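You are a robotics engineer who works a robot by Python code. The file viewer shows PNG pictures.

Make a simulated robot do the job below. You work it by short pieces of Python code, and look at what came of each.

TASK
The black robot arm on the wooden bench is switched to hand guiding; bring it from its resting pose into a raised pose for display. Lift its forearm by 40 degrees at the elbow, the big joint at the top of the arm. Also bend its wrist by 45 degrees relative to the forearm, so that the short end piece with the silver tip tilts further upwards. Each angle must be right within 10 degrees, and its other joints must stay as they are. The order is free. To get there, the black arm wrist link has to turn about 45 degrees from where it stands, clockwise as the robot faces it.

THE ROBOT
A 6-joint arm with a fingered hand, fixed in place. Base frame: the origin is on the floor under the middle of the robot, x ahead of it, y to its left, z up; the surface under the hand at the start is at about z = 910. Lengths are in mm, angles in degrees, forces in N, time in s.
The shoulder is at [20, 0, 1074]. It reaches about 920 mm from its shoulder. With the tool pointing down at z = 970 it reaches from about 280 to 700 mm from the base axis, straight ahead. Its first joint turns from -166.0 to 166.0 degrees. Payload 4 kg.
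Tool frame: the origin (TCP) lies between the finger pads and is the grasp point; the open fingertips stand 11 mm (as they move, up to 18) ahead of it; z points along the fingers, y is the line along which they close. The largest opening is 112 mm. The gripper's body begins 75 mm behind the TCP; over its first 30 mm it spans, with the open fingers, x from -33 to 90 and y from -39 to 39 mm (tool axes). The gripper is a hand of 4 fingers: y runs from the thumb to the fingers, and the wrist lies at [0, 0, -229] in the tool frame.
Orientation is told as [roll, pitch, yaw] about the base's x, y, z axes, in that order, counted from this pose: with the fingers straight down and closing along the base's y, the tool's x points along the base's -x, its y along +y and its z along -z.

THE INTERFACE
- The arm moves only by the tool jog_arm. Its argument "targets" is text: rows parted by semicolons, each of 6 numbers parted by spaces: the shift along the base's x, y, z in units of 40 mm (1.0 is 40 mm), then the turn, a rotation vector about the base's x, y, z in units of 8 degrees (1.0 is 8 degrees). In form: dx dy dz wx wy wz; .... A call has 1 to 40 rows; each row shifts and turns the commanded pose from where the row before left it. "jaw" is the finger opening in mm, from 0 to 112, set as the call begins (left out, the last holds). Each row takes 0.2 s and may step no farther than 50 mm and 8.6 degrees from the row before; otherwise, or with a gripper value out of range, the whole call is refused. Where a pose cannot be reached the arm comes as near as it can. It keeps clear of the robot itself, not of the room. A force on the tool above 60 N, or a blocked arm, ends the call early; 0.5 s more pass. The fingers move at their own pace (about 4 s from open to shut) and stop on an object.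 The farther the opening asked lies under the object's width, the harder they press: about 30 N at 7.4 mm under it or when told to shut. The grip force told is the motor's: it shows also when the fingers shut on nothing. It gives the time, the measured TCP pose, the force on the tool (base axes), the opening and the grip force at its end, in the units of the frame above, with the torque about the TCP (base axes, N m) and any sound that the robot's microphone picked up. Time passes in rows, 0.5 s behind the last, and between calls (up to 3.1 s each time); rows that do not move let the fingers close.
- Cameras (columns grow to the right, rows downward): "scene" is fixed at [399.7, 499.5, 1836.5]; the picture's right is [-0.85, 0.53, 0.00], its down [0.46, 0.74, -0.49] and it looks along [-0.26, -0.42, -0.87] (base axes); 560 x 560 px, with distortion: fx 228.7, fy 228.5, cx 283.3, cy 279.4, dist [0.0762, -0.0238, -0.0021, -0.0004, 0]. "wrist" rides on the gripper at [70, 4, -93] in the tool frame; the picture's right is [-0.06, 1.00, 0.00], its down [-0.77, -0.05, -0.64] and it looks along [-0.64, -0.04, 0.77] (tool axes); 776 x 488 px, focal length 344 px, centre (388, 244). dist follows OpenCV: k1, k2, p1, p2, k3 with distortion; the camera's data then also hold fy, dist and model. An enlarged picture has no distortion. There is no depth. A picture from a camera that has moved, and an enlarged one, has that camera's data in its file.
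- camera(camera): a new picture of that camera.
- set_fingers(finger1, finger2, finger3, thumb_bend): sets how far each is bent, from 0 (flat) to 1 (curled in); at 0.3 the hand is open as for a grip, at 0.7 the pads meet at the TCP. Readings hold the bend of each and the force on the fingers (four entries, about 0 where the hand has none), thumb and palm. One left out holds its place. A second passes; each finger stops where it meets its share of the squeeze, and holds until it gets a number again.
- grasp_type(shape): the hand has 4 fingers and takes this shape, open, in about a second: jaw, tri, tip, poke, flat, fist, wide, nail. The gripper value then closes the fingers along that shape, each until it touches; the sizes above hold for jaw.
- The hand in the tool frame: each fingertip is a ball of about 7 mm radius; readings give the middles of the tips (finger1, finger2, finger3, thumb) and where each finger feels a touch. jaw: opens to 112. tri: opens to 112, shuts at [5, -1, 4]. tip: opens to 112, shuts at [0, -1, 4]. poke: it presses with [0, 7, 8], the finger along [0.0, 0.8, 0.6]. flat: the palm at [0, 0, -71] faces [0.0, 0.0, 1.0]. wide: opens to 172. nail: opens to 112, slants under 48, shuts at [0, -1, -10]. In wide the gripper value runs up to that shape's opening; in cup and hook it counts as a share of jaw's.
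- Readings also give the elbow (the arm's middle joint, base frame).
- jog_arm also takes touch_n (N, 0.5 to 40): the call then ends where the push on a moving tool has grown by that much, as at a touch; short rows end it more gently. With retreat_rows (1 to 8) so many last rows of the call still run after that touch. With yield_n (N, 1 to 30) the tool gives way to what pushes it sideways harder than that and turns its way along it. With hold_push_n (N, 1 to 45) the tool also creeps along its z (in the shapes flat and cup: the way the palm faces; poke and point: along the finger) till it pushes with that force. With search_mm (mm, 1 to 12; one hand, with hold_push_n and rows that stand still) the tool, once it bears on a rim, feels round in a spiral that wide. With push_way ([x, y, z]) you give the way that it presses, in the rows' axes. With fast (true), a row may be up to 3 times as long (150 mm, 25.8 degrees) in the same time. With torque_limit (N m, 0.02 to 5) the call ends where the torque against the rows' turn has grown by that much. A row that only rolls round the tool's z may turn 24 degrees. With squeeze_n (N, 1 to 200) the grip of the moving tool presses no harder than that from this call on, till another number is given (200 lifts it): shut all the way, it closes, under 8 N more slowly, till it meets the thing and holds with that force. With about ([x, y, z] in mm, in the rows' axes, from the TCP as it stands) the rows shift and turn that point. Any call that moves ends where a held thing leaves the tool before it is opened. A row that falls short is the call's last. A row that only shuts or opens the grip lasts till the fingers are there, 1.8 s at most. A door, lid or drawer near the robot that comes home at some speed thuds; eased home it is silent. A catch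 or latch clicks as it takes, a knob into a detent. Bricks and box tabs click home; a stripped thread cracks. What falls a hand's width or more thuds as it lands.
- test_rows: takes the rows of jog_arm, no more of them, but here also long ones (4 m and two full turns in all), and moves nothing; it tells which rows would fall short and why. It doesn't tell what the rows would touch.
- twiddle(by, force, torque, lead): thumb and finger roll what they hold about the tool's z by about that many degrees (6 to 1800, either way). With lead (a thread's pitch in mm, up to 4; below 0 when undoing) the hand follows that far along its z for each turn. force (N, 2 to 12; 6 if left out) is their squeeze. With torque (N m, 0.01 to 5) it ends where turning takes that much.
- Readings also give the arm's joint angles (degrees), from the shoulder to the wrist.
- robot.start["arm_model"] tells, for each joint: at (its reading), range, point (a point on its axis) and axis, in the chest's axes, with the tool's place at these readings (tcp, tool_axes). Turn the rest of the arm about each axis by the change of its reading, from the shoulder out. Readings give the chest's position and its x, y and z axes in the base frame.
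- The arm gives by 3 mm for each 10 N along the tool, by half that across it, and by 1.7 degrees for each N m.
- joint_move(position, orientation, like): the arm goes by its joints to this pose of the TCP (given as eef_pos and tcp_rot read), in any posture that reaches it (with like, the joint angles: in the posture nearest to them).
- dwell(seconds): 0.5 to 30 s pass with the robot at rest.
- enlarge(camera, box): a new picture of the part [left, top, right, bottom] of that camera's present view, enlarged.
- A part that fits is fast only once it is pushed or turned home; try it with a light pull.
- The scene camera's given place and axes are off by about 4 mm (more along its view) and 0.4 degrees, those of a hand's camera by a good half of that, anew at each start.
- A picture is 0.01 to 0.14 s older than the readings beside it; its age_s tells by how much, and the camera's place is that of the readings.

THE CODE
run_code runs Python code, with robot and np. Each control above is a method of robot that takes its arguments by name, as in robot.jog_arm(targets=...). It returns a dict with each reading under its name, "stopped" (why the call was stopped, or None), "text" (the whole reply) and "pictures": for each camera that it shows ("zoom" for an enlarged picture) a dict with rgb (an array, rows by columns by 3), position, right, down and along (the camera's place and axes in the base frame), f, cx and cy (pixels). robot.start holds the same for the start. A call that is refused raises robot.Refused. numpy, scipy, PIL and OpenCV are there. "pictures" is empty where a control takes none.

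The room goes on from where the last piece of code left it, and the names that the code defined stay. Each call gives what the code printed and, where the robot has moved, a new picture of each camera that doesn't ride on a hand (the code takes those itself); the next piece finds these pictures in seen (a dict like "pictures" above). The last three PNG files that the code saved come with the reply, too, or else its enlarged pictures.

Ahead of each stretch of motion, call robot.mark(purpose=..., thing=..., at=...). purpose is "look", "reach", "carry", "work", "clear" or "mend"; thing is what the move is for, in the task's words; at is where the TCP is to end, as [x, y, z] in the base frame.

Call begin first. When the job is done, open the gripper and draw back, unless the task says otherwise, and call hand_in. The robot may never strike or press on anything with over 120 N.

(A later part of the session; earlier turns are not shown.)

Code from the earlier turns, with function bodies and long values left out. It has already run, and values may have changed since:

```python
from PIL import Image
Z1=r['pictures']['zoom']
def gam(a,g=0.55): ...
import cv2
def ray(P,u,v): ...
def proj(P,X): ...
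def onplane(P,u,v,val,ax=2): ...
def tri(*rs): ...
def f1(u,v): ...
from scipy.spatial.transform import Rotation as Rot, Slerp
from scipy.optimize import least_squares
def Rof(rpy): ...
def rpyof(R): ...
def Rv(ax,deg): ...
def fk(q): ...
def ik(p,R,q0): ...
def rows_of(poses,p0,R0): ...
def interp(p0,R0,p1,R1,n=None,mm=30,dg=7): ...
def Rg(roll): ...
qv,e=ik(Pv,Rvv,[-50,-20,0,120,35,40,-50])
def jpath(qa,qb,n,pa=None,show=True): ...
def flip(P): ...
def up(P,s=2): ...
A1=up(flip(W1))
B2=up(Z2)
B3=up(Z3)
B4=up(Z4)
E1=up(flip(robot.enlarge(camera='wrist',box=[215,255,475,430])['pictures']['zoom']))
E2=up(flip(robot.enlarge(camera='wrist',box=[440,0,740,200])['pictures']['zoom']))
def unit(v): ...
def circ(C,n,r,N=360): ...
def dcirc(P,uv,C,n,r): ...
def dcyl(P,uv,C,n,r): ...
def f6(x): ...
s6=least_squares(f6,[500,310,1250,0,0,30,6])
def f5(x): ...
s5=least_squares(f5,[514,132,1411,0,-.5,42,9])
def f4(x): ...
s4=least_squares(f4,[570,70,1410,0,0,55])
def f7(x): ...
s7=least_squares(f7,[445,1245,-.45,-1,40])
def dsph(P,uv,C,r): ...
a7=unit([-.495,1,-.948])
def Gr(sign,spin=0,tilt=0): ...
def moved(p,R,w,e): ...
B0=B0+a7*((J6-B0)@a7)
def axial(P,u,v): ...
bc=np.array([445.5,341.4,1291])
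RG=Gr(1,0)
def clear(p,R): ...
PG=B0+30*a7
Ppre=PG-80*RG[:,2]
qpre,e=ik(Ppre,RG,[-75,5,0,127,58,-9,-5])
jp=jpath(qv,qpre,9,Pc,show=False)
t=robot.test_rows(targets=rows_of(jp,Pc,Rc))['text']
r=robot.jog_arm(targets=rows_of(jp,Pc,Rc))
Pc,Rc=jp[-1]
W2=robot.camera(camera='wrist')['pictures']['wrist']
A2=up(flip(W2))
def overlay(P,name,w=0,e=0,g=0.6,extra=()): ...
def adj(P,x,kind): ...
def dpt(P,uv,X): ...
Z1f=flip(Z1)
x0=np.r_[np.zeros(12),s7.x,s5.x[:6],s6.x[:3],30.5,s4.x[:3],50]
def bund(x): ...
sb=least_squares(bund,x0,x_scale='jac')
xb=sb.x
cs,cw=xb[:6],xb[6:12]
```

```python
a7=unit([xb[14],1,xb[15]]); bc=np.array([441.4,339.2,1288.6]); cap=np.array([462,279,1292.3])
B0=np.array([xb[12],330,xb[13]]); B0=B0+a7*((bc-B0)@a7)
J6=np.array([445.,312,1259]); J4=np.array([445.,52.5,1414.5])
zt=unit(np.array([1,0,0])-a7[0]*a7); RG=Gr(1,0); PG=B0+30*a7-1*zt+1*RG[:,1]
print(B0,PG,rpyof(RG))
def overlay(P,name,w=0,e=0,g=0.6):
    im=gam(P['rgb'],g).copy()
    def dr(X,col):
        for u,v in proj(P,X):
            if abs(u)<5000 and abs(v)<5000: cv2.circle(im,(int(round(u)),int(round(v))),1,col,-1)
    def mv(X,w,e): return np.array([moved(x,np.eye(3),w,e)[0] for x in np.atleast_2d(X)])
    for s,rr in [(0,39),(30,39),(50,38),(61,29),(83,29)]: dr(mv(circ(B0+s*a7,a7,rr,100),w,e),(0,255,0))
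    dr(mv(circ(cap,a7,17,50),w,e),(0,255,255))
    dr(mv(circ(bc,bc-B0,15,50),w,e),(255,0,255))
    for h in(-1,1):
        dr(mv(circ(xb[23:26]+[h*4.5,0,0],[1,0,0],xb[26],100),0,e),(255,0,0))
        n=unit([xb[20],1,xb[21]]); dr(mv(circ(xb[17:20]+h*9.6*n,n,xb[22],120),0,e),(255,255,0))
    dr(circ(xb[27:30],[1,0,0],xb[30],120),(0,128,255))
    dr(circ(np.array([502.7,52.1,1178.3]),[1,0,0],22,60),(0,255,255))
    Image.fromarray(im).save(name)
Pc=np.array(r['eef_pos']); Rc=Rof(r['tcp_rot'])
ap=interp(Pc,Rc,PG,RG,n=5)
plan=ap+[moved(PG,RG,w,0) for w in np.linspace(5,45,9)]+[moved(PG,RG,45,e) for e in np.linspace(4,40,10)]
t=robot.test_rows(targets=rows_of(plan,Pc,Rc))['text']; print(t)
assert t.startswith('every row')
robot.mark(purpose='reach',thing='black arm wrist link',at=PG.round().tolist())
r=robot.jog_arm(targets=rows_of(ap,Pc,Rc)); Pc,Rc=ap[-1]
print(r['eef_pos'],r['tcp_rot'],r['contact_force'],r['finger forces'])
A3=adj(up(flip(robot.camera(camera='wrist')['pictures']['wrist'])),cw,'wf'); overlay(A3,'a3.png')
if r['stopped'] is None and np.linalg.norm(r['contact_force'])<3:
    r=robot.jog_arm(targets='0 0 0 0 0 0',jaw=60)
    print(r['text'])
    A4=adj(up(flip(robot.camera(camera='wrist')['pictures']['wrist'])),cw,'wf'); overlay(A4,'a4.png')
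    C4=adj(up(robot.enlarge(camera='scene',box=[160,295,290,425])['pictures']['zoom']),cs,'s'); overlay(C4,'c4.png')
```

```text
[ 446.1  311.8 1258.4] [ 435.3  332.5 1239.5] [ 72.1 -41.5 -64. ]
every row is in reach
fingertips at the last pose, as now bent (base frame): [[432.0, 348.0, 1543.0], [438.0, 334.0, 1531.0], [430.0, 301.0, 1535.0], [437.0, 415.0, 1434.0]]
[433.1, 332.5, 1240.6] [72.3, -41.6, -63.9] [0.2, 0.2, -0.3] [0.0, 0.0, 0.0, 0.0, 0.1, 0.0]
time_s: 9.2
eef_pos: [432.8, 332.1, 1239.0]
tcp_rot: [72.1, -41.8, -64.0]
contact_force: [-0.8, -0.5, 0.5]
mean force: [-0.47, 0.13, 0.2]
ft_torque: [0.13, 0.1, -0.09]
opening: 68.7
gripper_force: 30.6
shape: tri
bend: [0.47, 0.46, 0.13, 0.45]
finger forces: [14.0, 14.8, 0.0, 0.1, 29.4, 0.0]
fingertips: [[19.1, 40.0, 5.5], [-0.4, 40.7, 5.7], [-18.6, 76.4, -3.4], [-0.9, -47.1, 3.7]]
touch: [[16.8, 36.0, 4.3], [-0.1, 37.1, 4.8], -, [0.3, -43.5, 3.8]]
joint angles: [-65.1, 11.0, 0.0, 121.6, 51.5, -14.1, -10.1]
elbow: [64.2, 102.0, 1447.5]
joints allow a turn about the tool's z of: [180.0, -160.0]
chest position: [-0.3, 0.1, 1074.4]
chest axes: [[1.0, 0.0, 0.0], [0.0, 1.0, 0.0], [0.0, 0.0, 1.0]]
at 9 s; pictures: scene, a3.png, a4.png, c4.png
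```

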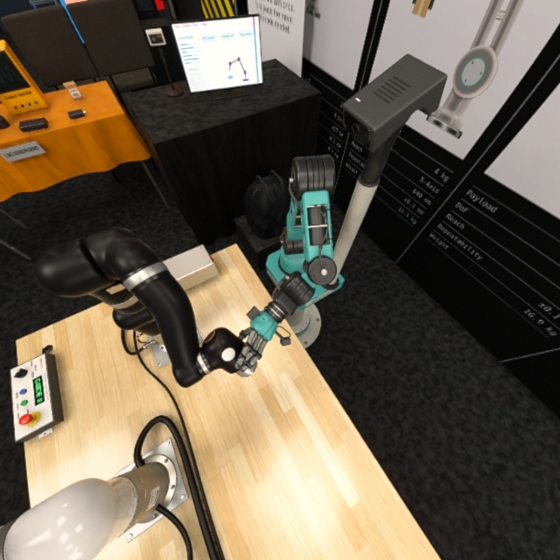

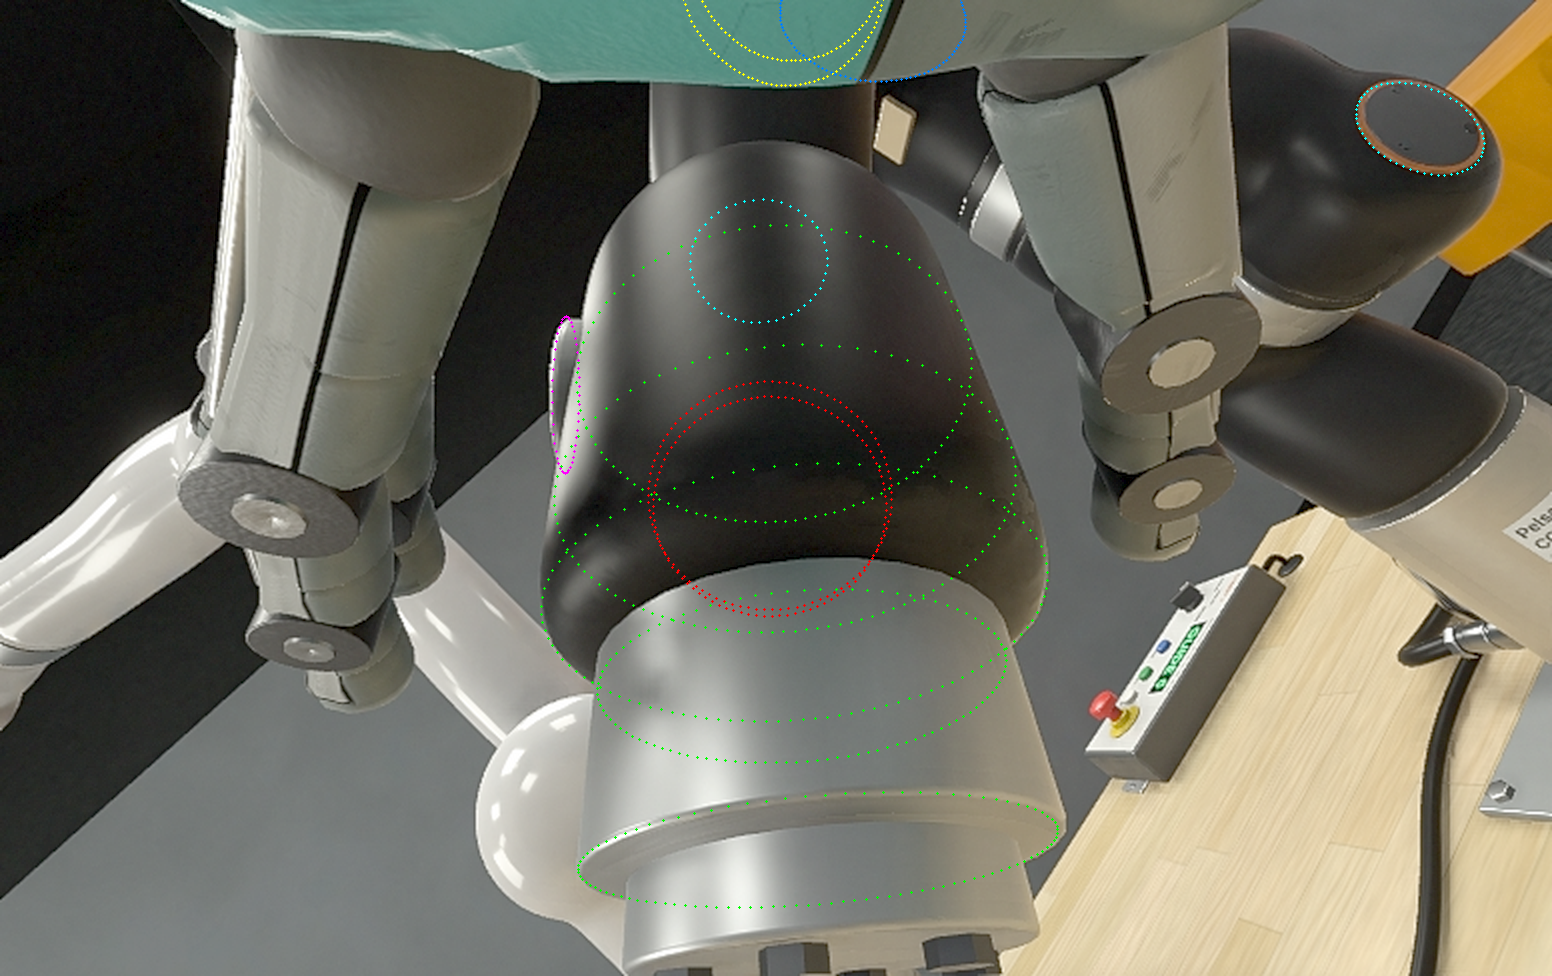

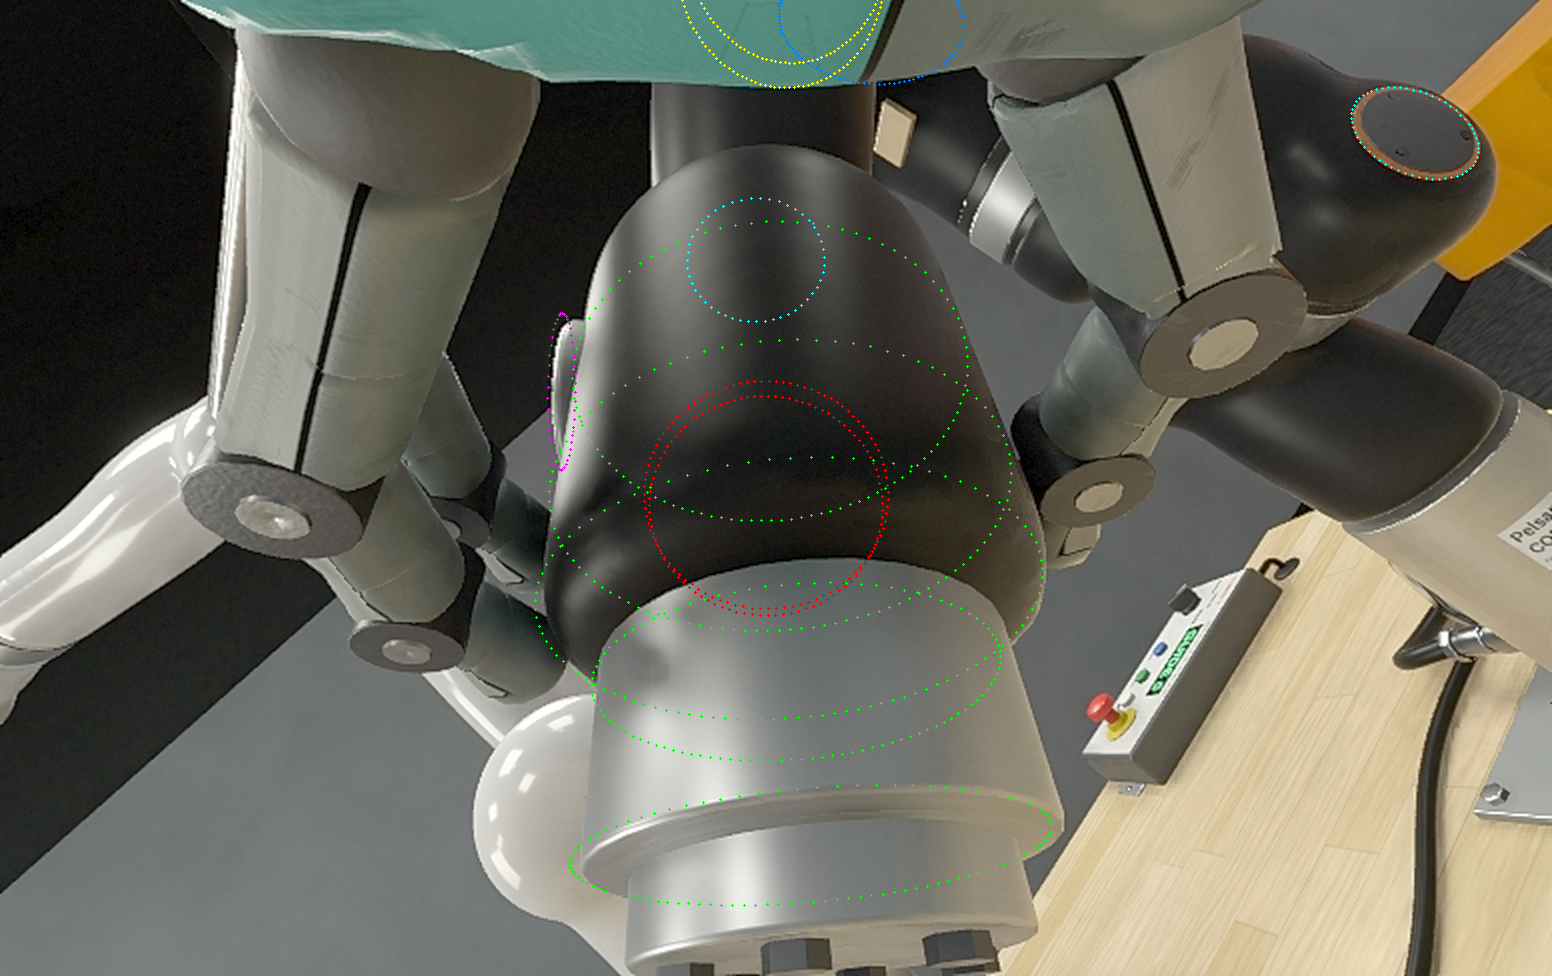

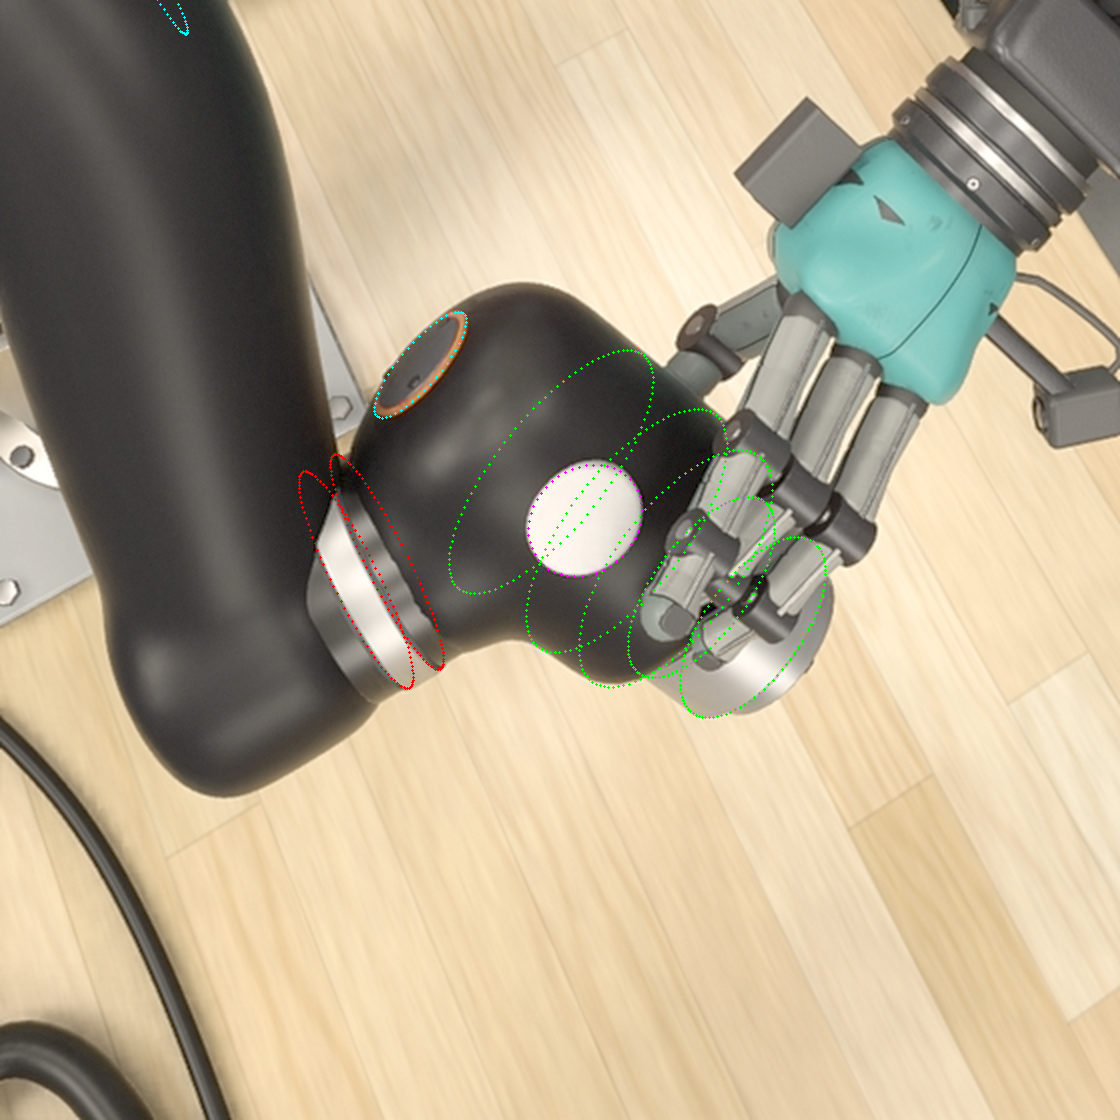

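```python
PG=np.array(r['eef_pos']); RG=Rof(r['tcp_rot']); Pc,Rc=PG,RG
robot.mark(purpose='work',thing='black arm wrist link',at=moved(PG,RG,45,0)[0].round().tolist())
pl=[moved(PG,RG,w,0) for w in (2,5,9,13,17,20)]
r=robot.jog_arm(targets=rows_of(pl,Pc,Rc)); Pc,Rc=pl[-1]
print(r['text']); print(Pc,rpyof(Rc))
def look(w,e,box=[60,215,290,445]):
    global A,C
    A=adj(up(flip(robot.camera(camera='wrist')['pictures']['wrist'])),cw,'wf'); overlay(A,'a.png',w,e)
    C=adj(up(robot.enlarge(camera='scene',box=box)['pictures']['zoom']),cs,'s'); overlay(C,'c.png',w,e)
look(20,0)
```

```text
time_s: 10.8
eef_pos: [433.1, 338.8, 1250.0]
tcp_rot: [81.3, -24.1, -69.0]
contact_force: [-1.1, 0.8, -2.8]
ft_torque: [-0.41, -0.01, -0.01]
opening: 68.7
gripper_force: 29.9
shape: tri
bend: [0.47, 0.46, 0.27, 0.44]
finger forces: [15.8, 14.5, 0.0, 0.0, 29.6, 0.1]
fingertips: [[19.1, 40.0, 5.5], [-0.4, 40.7, 5.7], [-19.1, 65.9, 3.2], [0.0, -47.4, 2.2]]
touch: [[17.0, 35.6, 5.4], [0.4, 36.4, 5.4], -, [0.1, -43.6, 3.7]]
joint angles: [-64.4, 11.1, 0.0, 124.3, 51.6, -22.5, 9.9]
elbow: [68.9, 100.0, 1444.4]
joints allow a turn about the tool's z of: [160.0, -180.0]
chest position: [-0.3, 0.2, 1074.4]
chest axes: [[1.0, 0.0, 0.0], [0.0, 1.0, -0.0001], [0.0, 0.0001, 1.0]]
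[ 432.8  337.7 1247.1] [ 81.5 -23.4 -69.1]
at 11 s; pictures: scene, a.png, c.png
```

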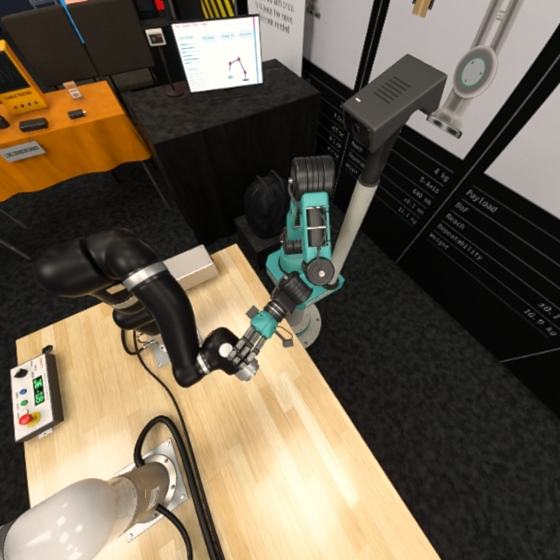

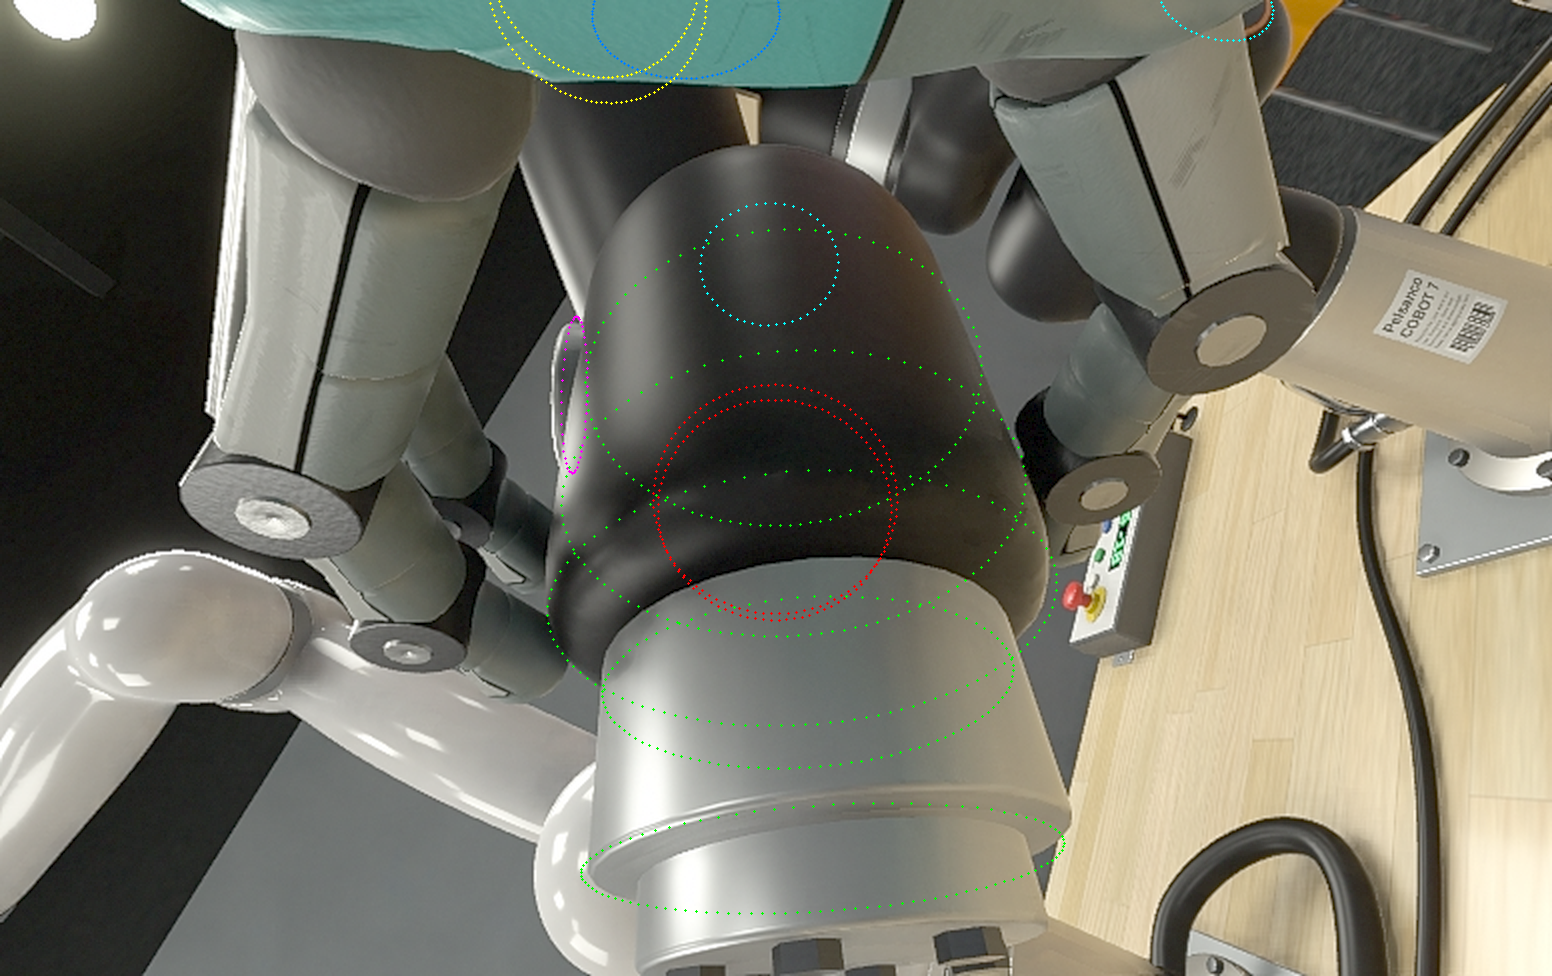

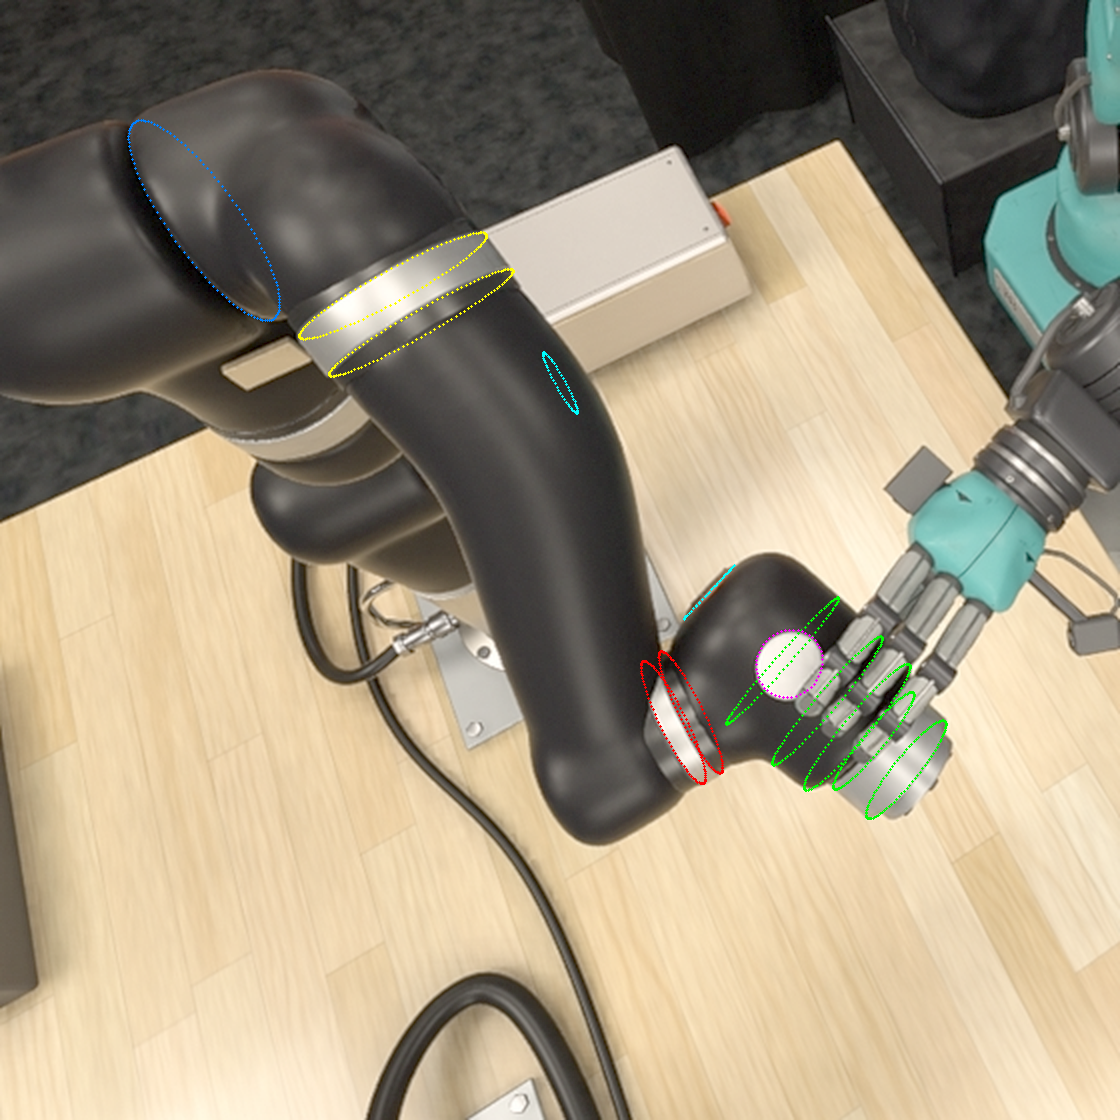

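```python
def panel(name='p.png'):
    rr=robot.enlarge(camera='scene',box=[0,345,95,440])
    Image.fromarray(rr['pictures']['zoom']['rgb']).rotate(90).save(name); return rr
rr=panel(); print(rr['text'])
```

```text
6.18 times; it has an f, cx and cy of its own
at 11 s; pictures: p.png
```

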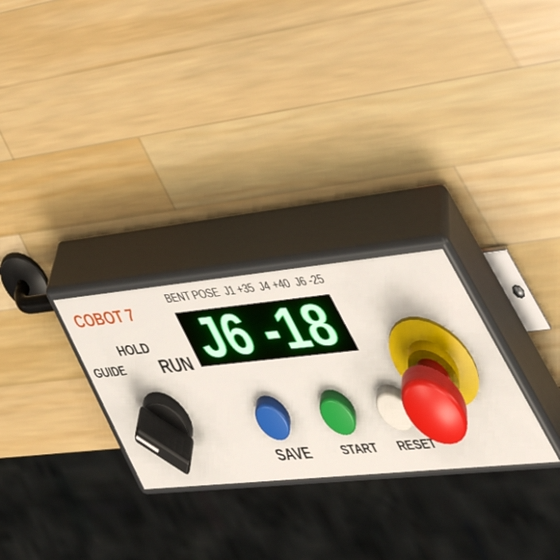

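```python
C=adj(up(robot.enlarge(camera='scene',box=[195,305,290,400])['pictures']['zoom']),cs,'s')
im=gam(C['rgb'],0.7).copy()
Pm=np.array(r['eef_pos']);Rm=Rof(r['tcp_rot'])
for t,col in [(r['fingertips'][0],(0,255,0)),(r['fingertips'][1],(0,255,0)),(r['fingertips'][2],(255,0,0)),([-19,50,5],(0,0,255))]:
    u,v=proj(C,Pm+Rm@np.array(t))[0]; cv2.circle(im,(int(u),int(v)),36,col,1)
Image.fromarray(im).save('c.png')
```

```text
at 11 s; pictures: c.png
```

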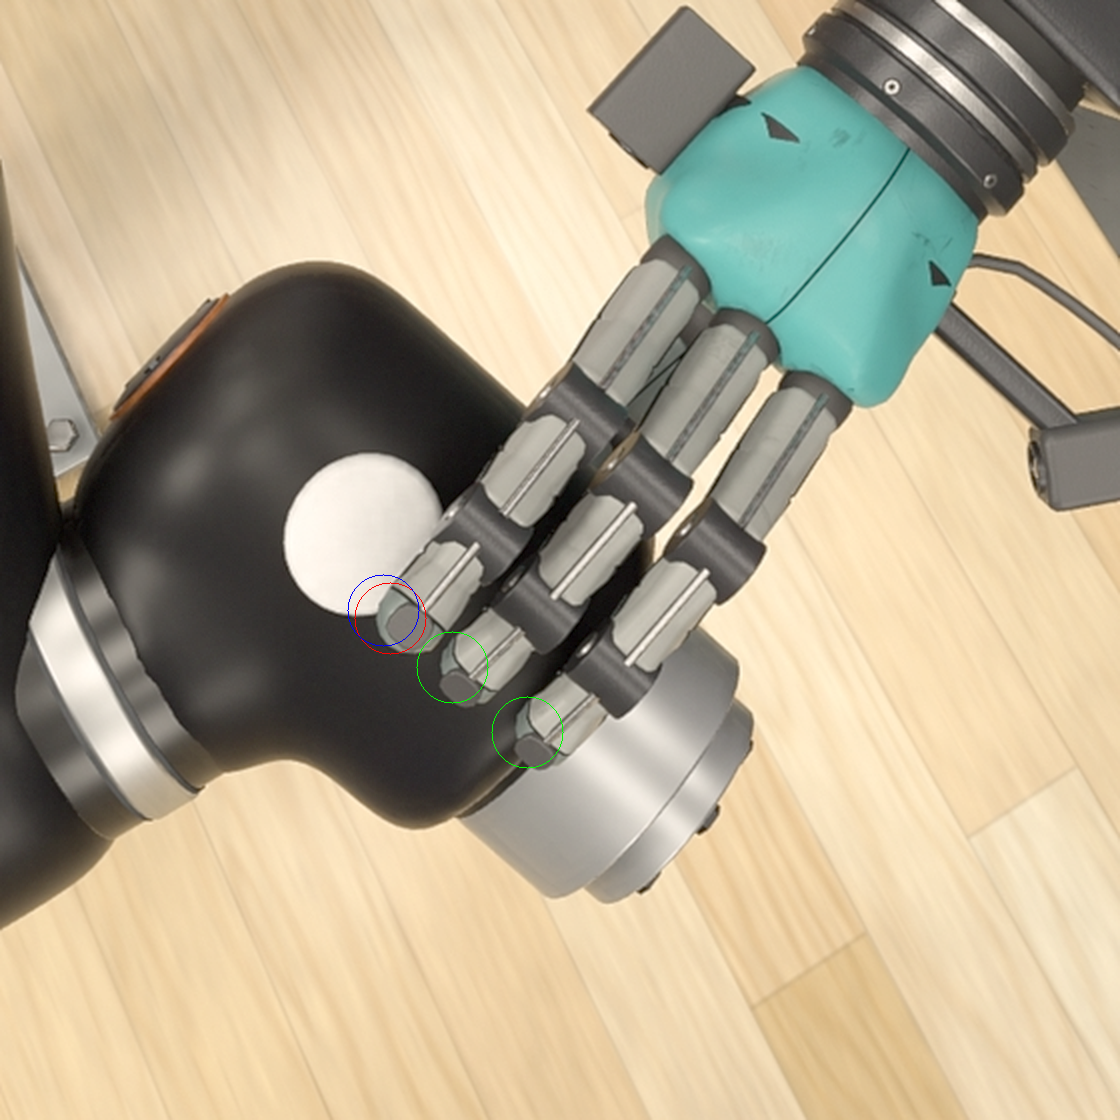

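```python
pl=[moved(PG,RG,w,0) for w in (26,34,42,47)]
r=robot.jog_arm(targets=rows_of(pl,Pc,Rc)); Pc,Rc=pl[-1]
print(r['text']); print(Pc,rpyof(Rc))
look(45,0); rr=panel()
```

```text
time_s: 12.0
eef_pos: [432.3, 341.1, 1263.4]
tcp_rot: [90.7, 1.5, -70.9]
contact_force: [1.3, -0.4, 2.4]
ft_torque: [-0.56, -0.03, 0.0]
opening: 69.3
gripper_force: 30.6
shape: tri
bend: [0.47, 0.46, 0.27, 0.44]
finger forces: [17.0, 15.8, 0.0, 0.1, 28.4, 0.0]
fingertips: [[19.1, 40.0, 5.5], [-0.4, 40.7, 5.7], [-19.1, 65.9, 3.2], [0.0, -47.4, 2.2]]
touch: [[16.6, 36.0, 4.7], [0.8, 36.7, 5.4], -, [-0.8, -43.9, 3.7]]
joint angles: [-65.2, 14.0, 0.0, 127.4, 59.6, -33.4, 43.9]
elbow: [73.7, 115.5, 1439.7]
joints allow a turn about the tool's z of: [120.0, -210.0]
chest position: [-0.3, 0.1, 1074.4]
chest axes: [[1.0, 0.0, 0.0], [0.0, 1.0, 0.0], [0.0, 0.0, 1.0]]
[ 432.8  340.3 1260.1] [ 90.8   2.  -70.9]
at 12 s; pictures: scene, a.png, c.png, p.png
```

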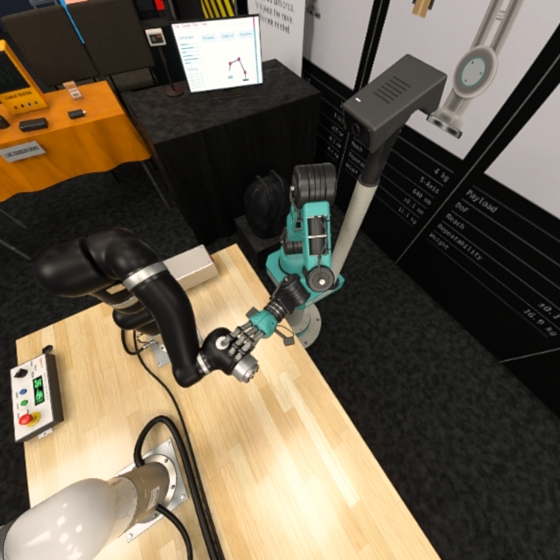

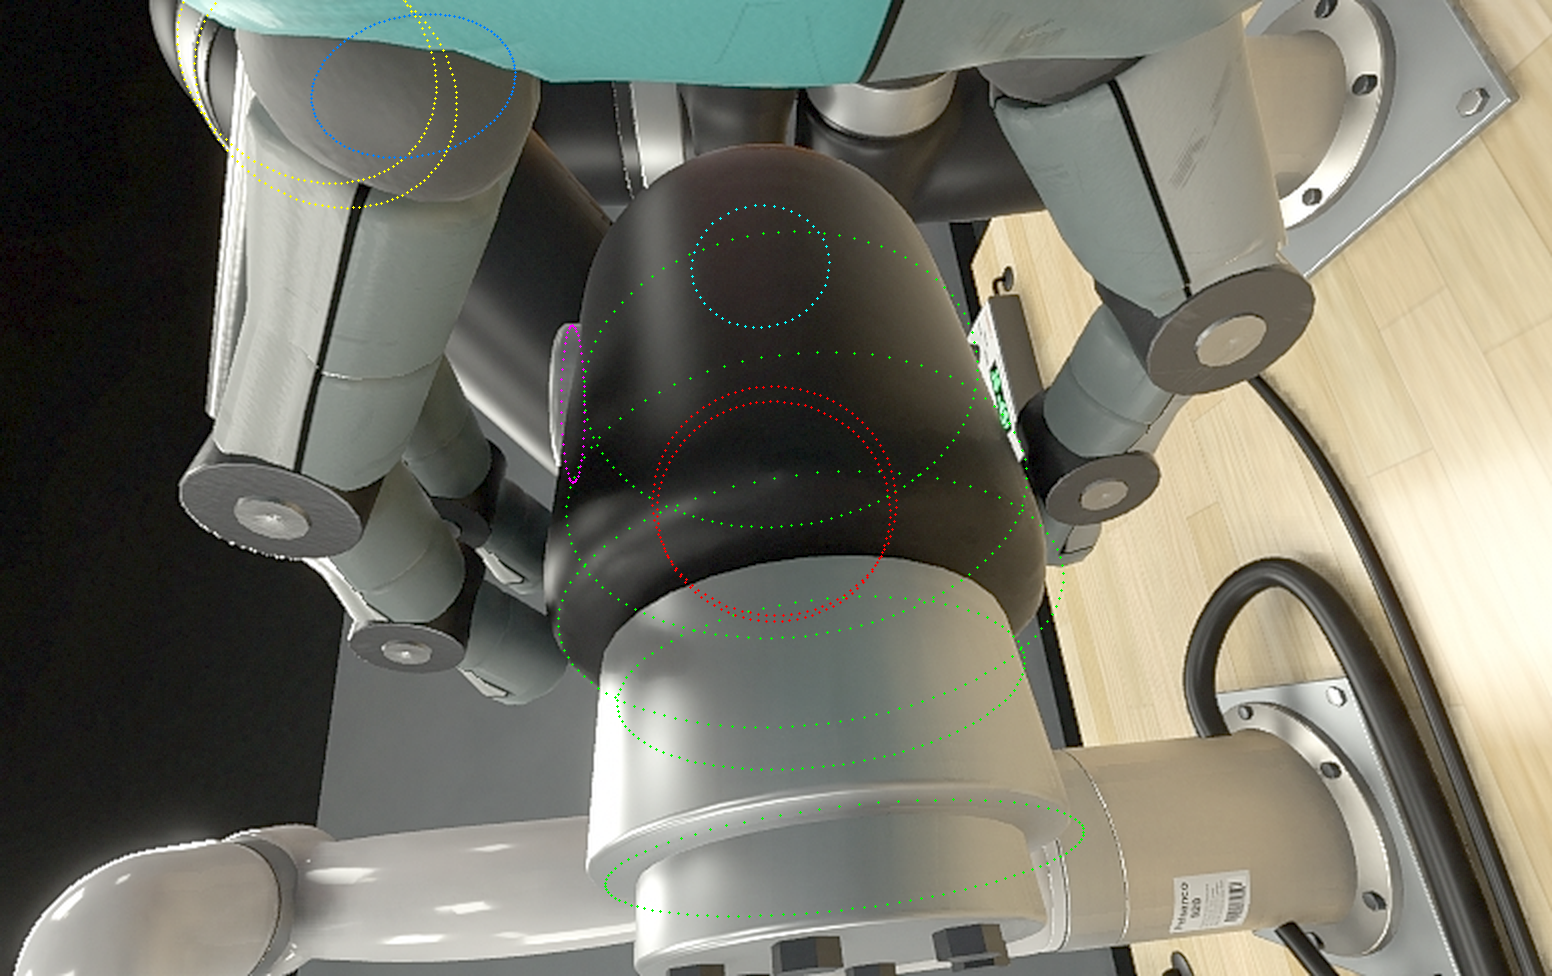

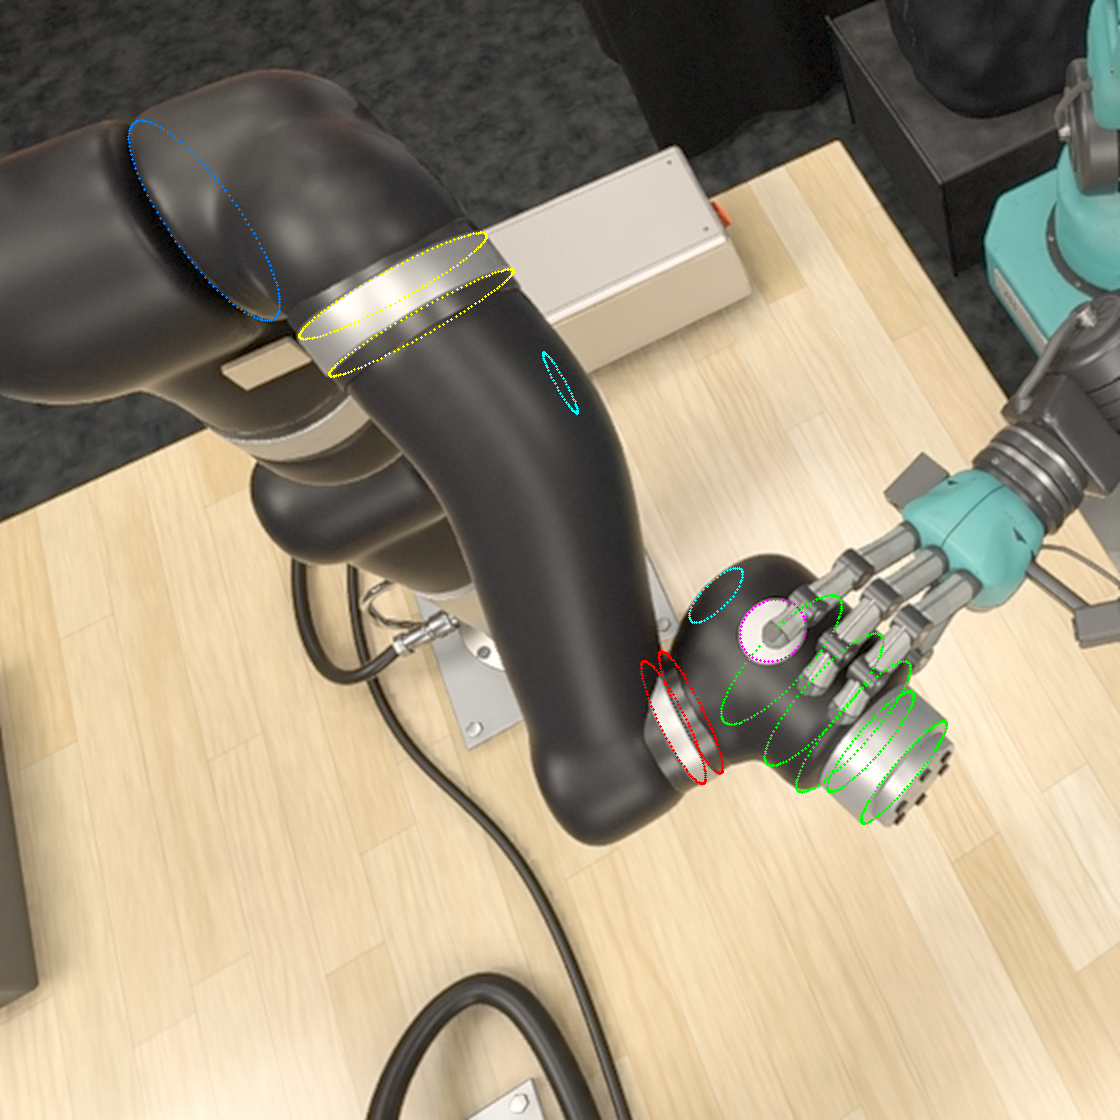

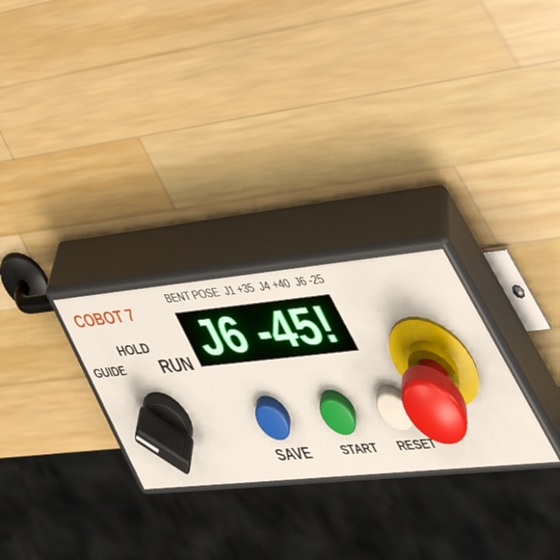

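```python
es=[1,3,6,9,12,15,18,21,24,27,30,33,36,38.5,40]
plan=[moved(PG,RG,45.5,e) for e in es]
t=robot.test_rows(targets=rows_of(plan,Pc,Rc))['text']; print(t)
assert t.startswith('every row')
robot.mark(purpose='work',thing='black arm forearm',at=plan[-1][0].round().tolist())
pl=plan[:6]
r=robot.jog_arm(targets=rows_of(pl,Pc,Rc)); Pc,Rc=pl[-1]
print(r['text']); print(Pc,rpyof(Rc))
look(45,15,[30,205,290,465]); rr=panel()
```

```text
every row is in reach
fingertips at the last pose, as now bent (base frame): [[432.0, 363.0, 1525.0], [438.0, 349.0, 1514.0], [442.0, 318.0, 1522.0], [437.0, 405.0, 1448.0]]
time_s: 13.7
eef_pos: [435.0, 369.7, 1340.7]
tcp_rot: [95.5, 14.6, -70.6]
contact_force: [0.0, -6.1, -2.0]
ft_torque: [-0.15, 0.08, 0.0]
opening: 69.2
gripper_force: 30.0
shape: tri
bend: [0.47, 0.46, 0.27, 0.44]
finger forces: [14.2, 15.0, 0.0, 0.0, 29.3, 0.0]
fingertips: [[19.1, 40.0, 5.5], [-0.4, 40.7, 5.7], [-19.1, 65.9, 3.2], [0.0, -47.4, 2.2]]
touch: [[17.1, 36.2, 5.3], [-0.1, 37.2, 5.2], -, [-0.2, -42.5, 4.7]]
joint angles: [-67.1, 12.1, 0.0, 114.2, 58.0, -27.5, 45.1]
elbow: [62.7, 105.2, 1445.7]
joints allow a turn about the tool's z of: [120.0, -210.0]
chest position: [-0.3, -0.1, 1074.4]
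chest axes: [[1.0, 0.0, 0.0], [0.0, 1.0, 0.0002], [0.0, -0.0002, 1.0]]
[ 432.8  370.7 1339.1] [ 95.3  14.8 -70.2]
at 14 s; pictures: scene, a.png, c.png, p.png
```

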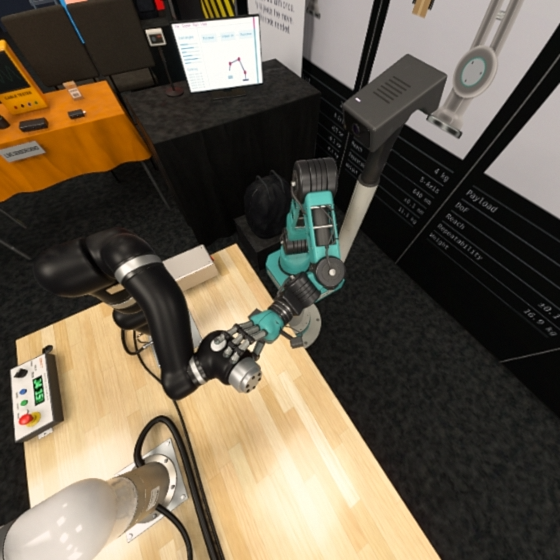

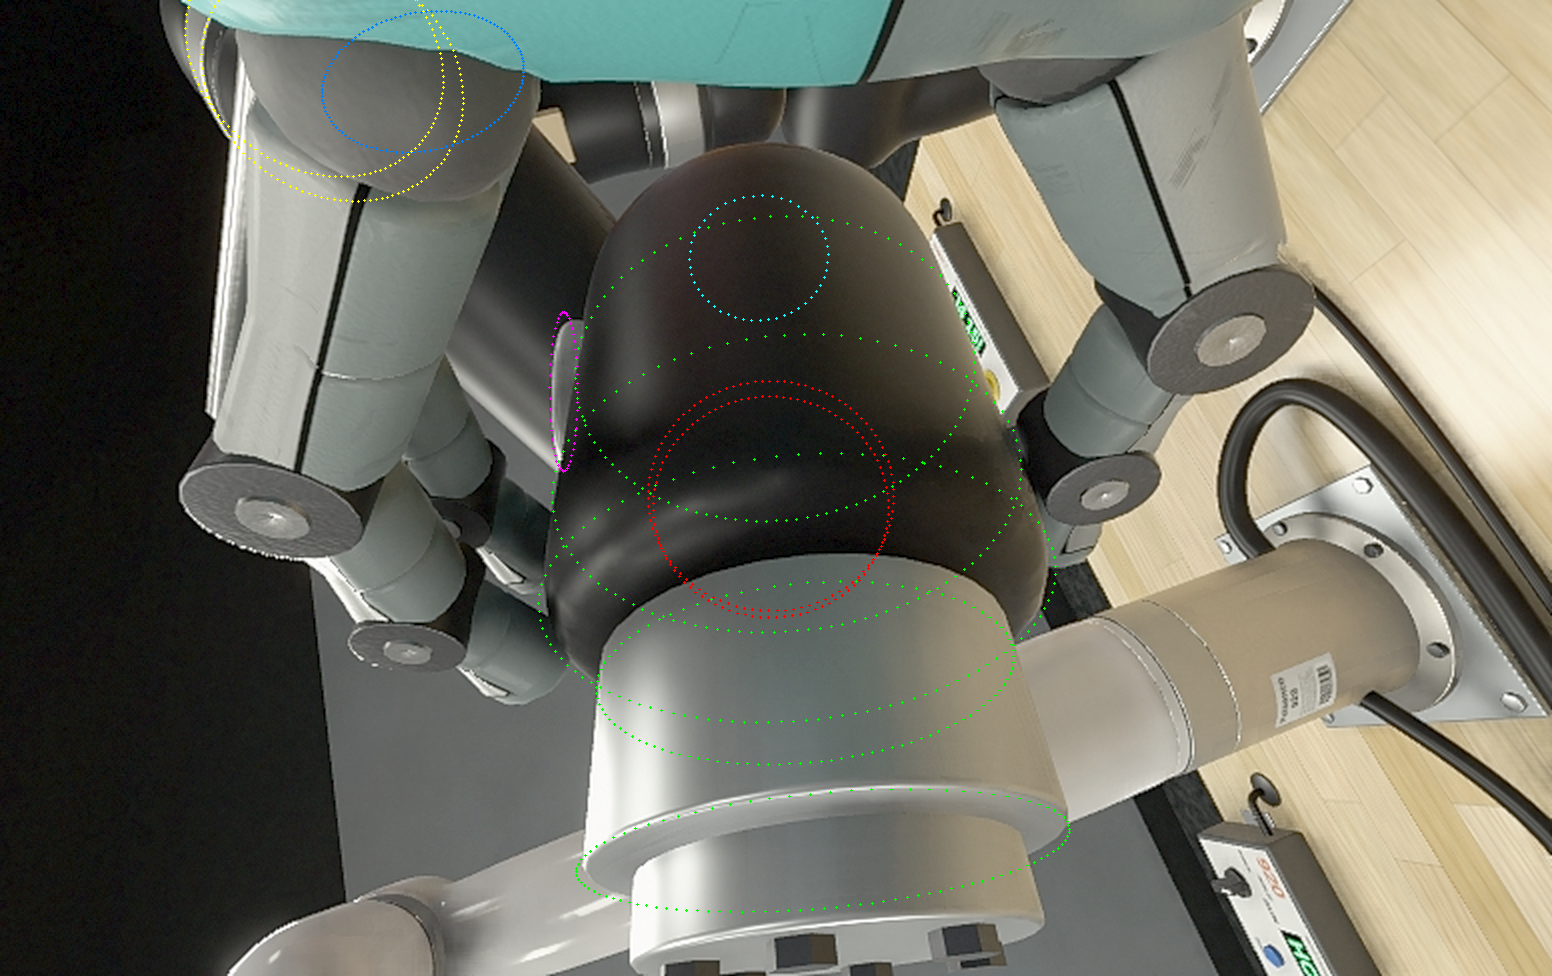

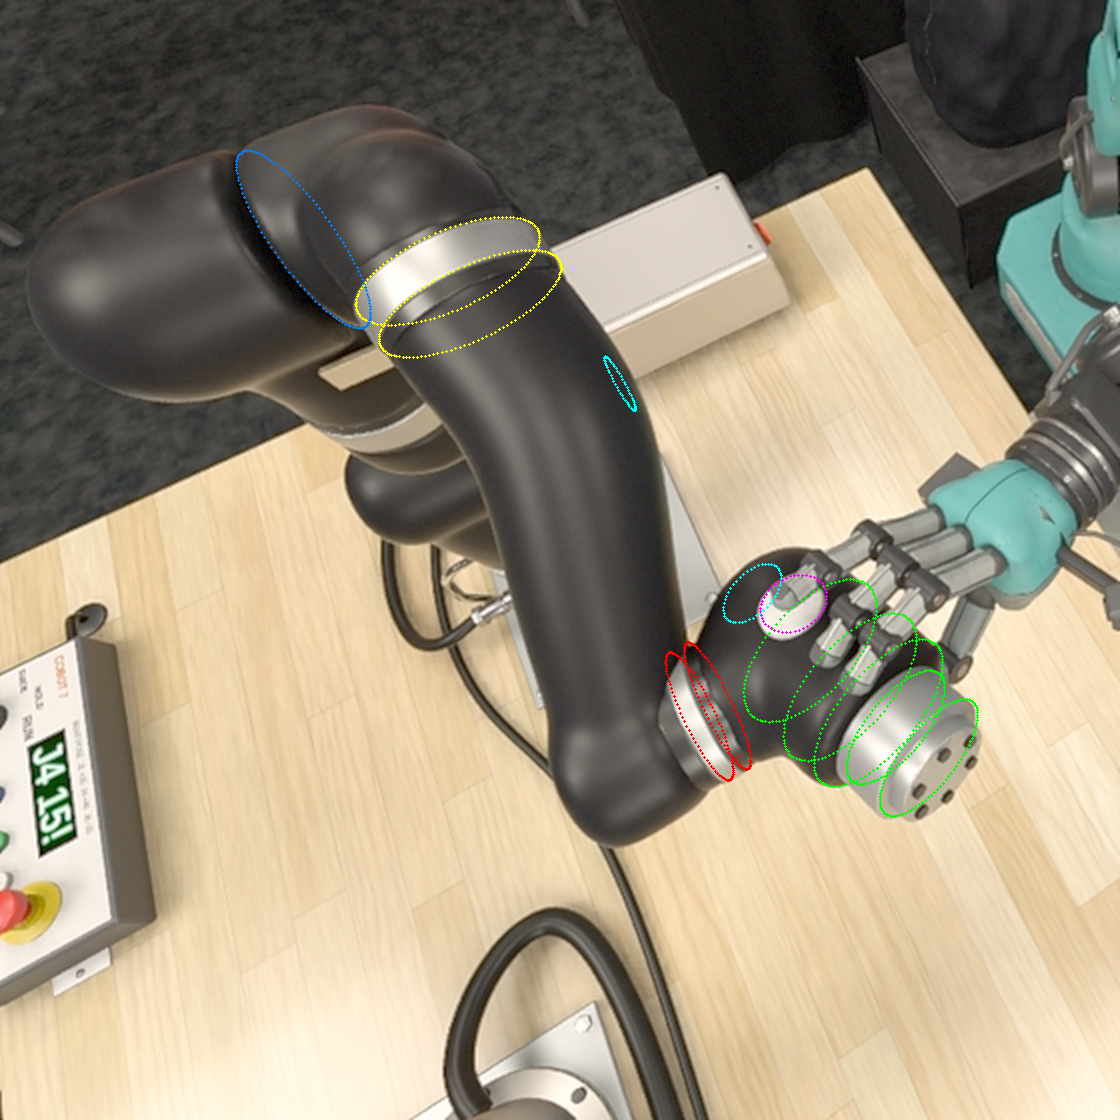

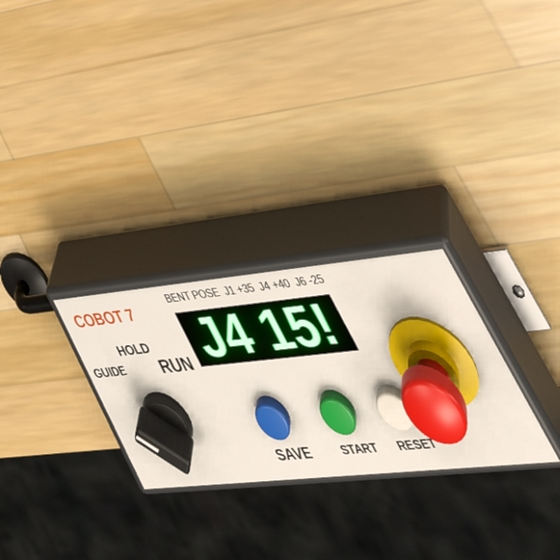

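```python
pl=[]
for e in [17,20,23,26,29,32,35,38,40]:
    p,R=moved(PG,RG,45.5,e); rad=unit((p-J4)*[0,1,1]); pl.append((p-rad*(1+1.5*(e-15)/25),R))
r=robot.jog_arm(targets=rows_of(pl,Pc,Rc)); Pc,Rc=pl[-1]
print(r['text']); print(Pc,rpyof(Rc))
look(45,40,[30,205,290,465]); rr=panel()
```

```text
time_s: 16.0
eef_pos: [433.8, 370.0, 1483.7]
tcp_rot: [105.6, 38.1, -66.0]
contact_force: [2.1, 0.8, -3.0]
ft_torque: [-0.09, 0.0, -0.02]
opening: 69.0
gripper_force: 29.9
shape: tri
bend: [0.47, 0.46, 0.27, 0.43]
finger forces: [13.5, 14.1, 0.1, 0.0, 29.2, 0.0]
fingertips: [[19.1, 40.0, 5.5], [-0.4, 40.7, 5.7], [-19.1, 65.9, 3.2], [-0.6, -48.1, 2.5]]
touch: [[17.2, 36.0, 5.2], [-0.4, 36.1, 5.5], -, [-0.6, -43.0, 3.7]]
joint angles: [-67.9, 8.8, 0.0, 92.9, 56.3, -19.0, 49.0]
elbow: [56.9, 89.7, 1452.7]
joints allow a turn about the tool's z of: [120.0, -220.0]
chest position: [-0.2, 0.2, 1074.4]
chest axes: [[1.0, 0.0, -0.0001], [0.0, 1.0, -0.0001], [0.0001, 0.0001, 1.0]]
[ 432.8  370.3 1480.1] [105.8  38.  -65.5]
at 16 s; pictures: scene, a.png, c.png, p.png
```

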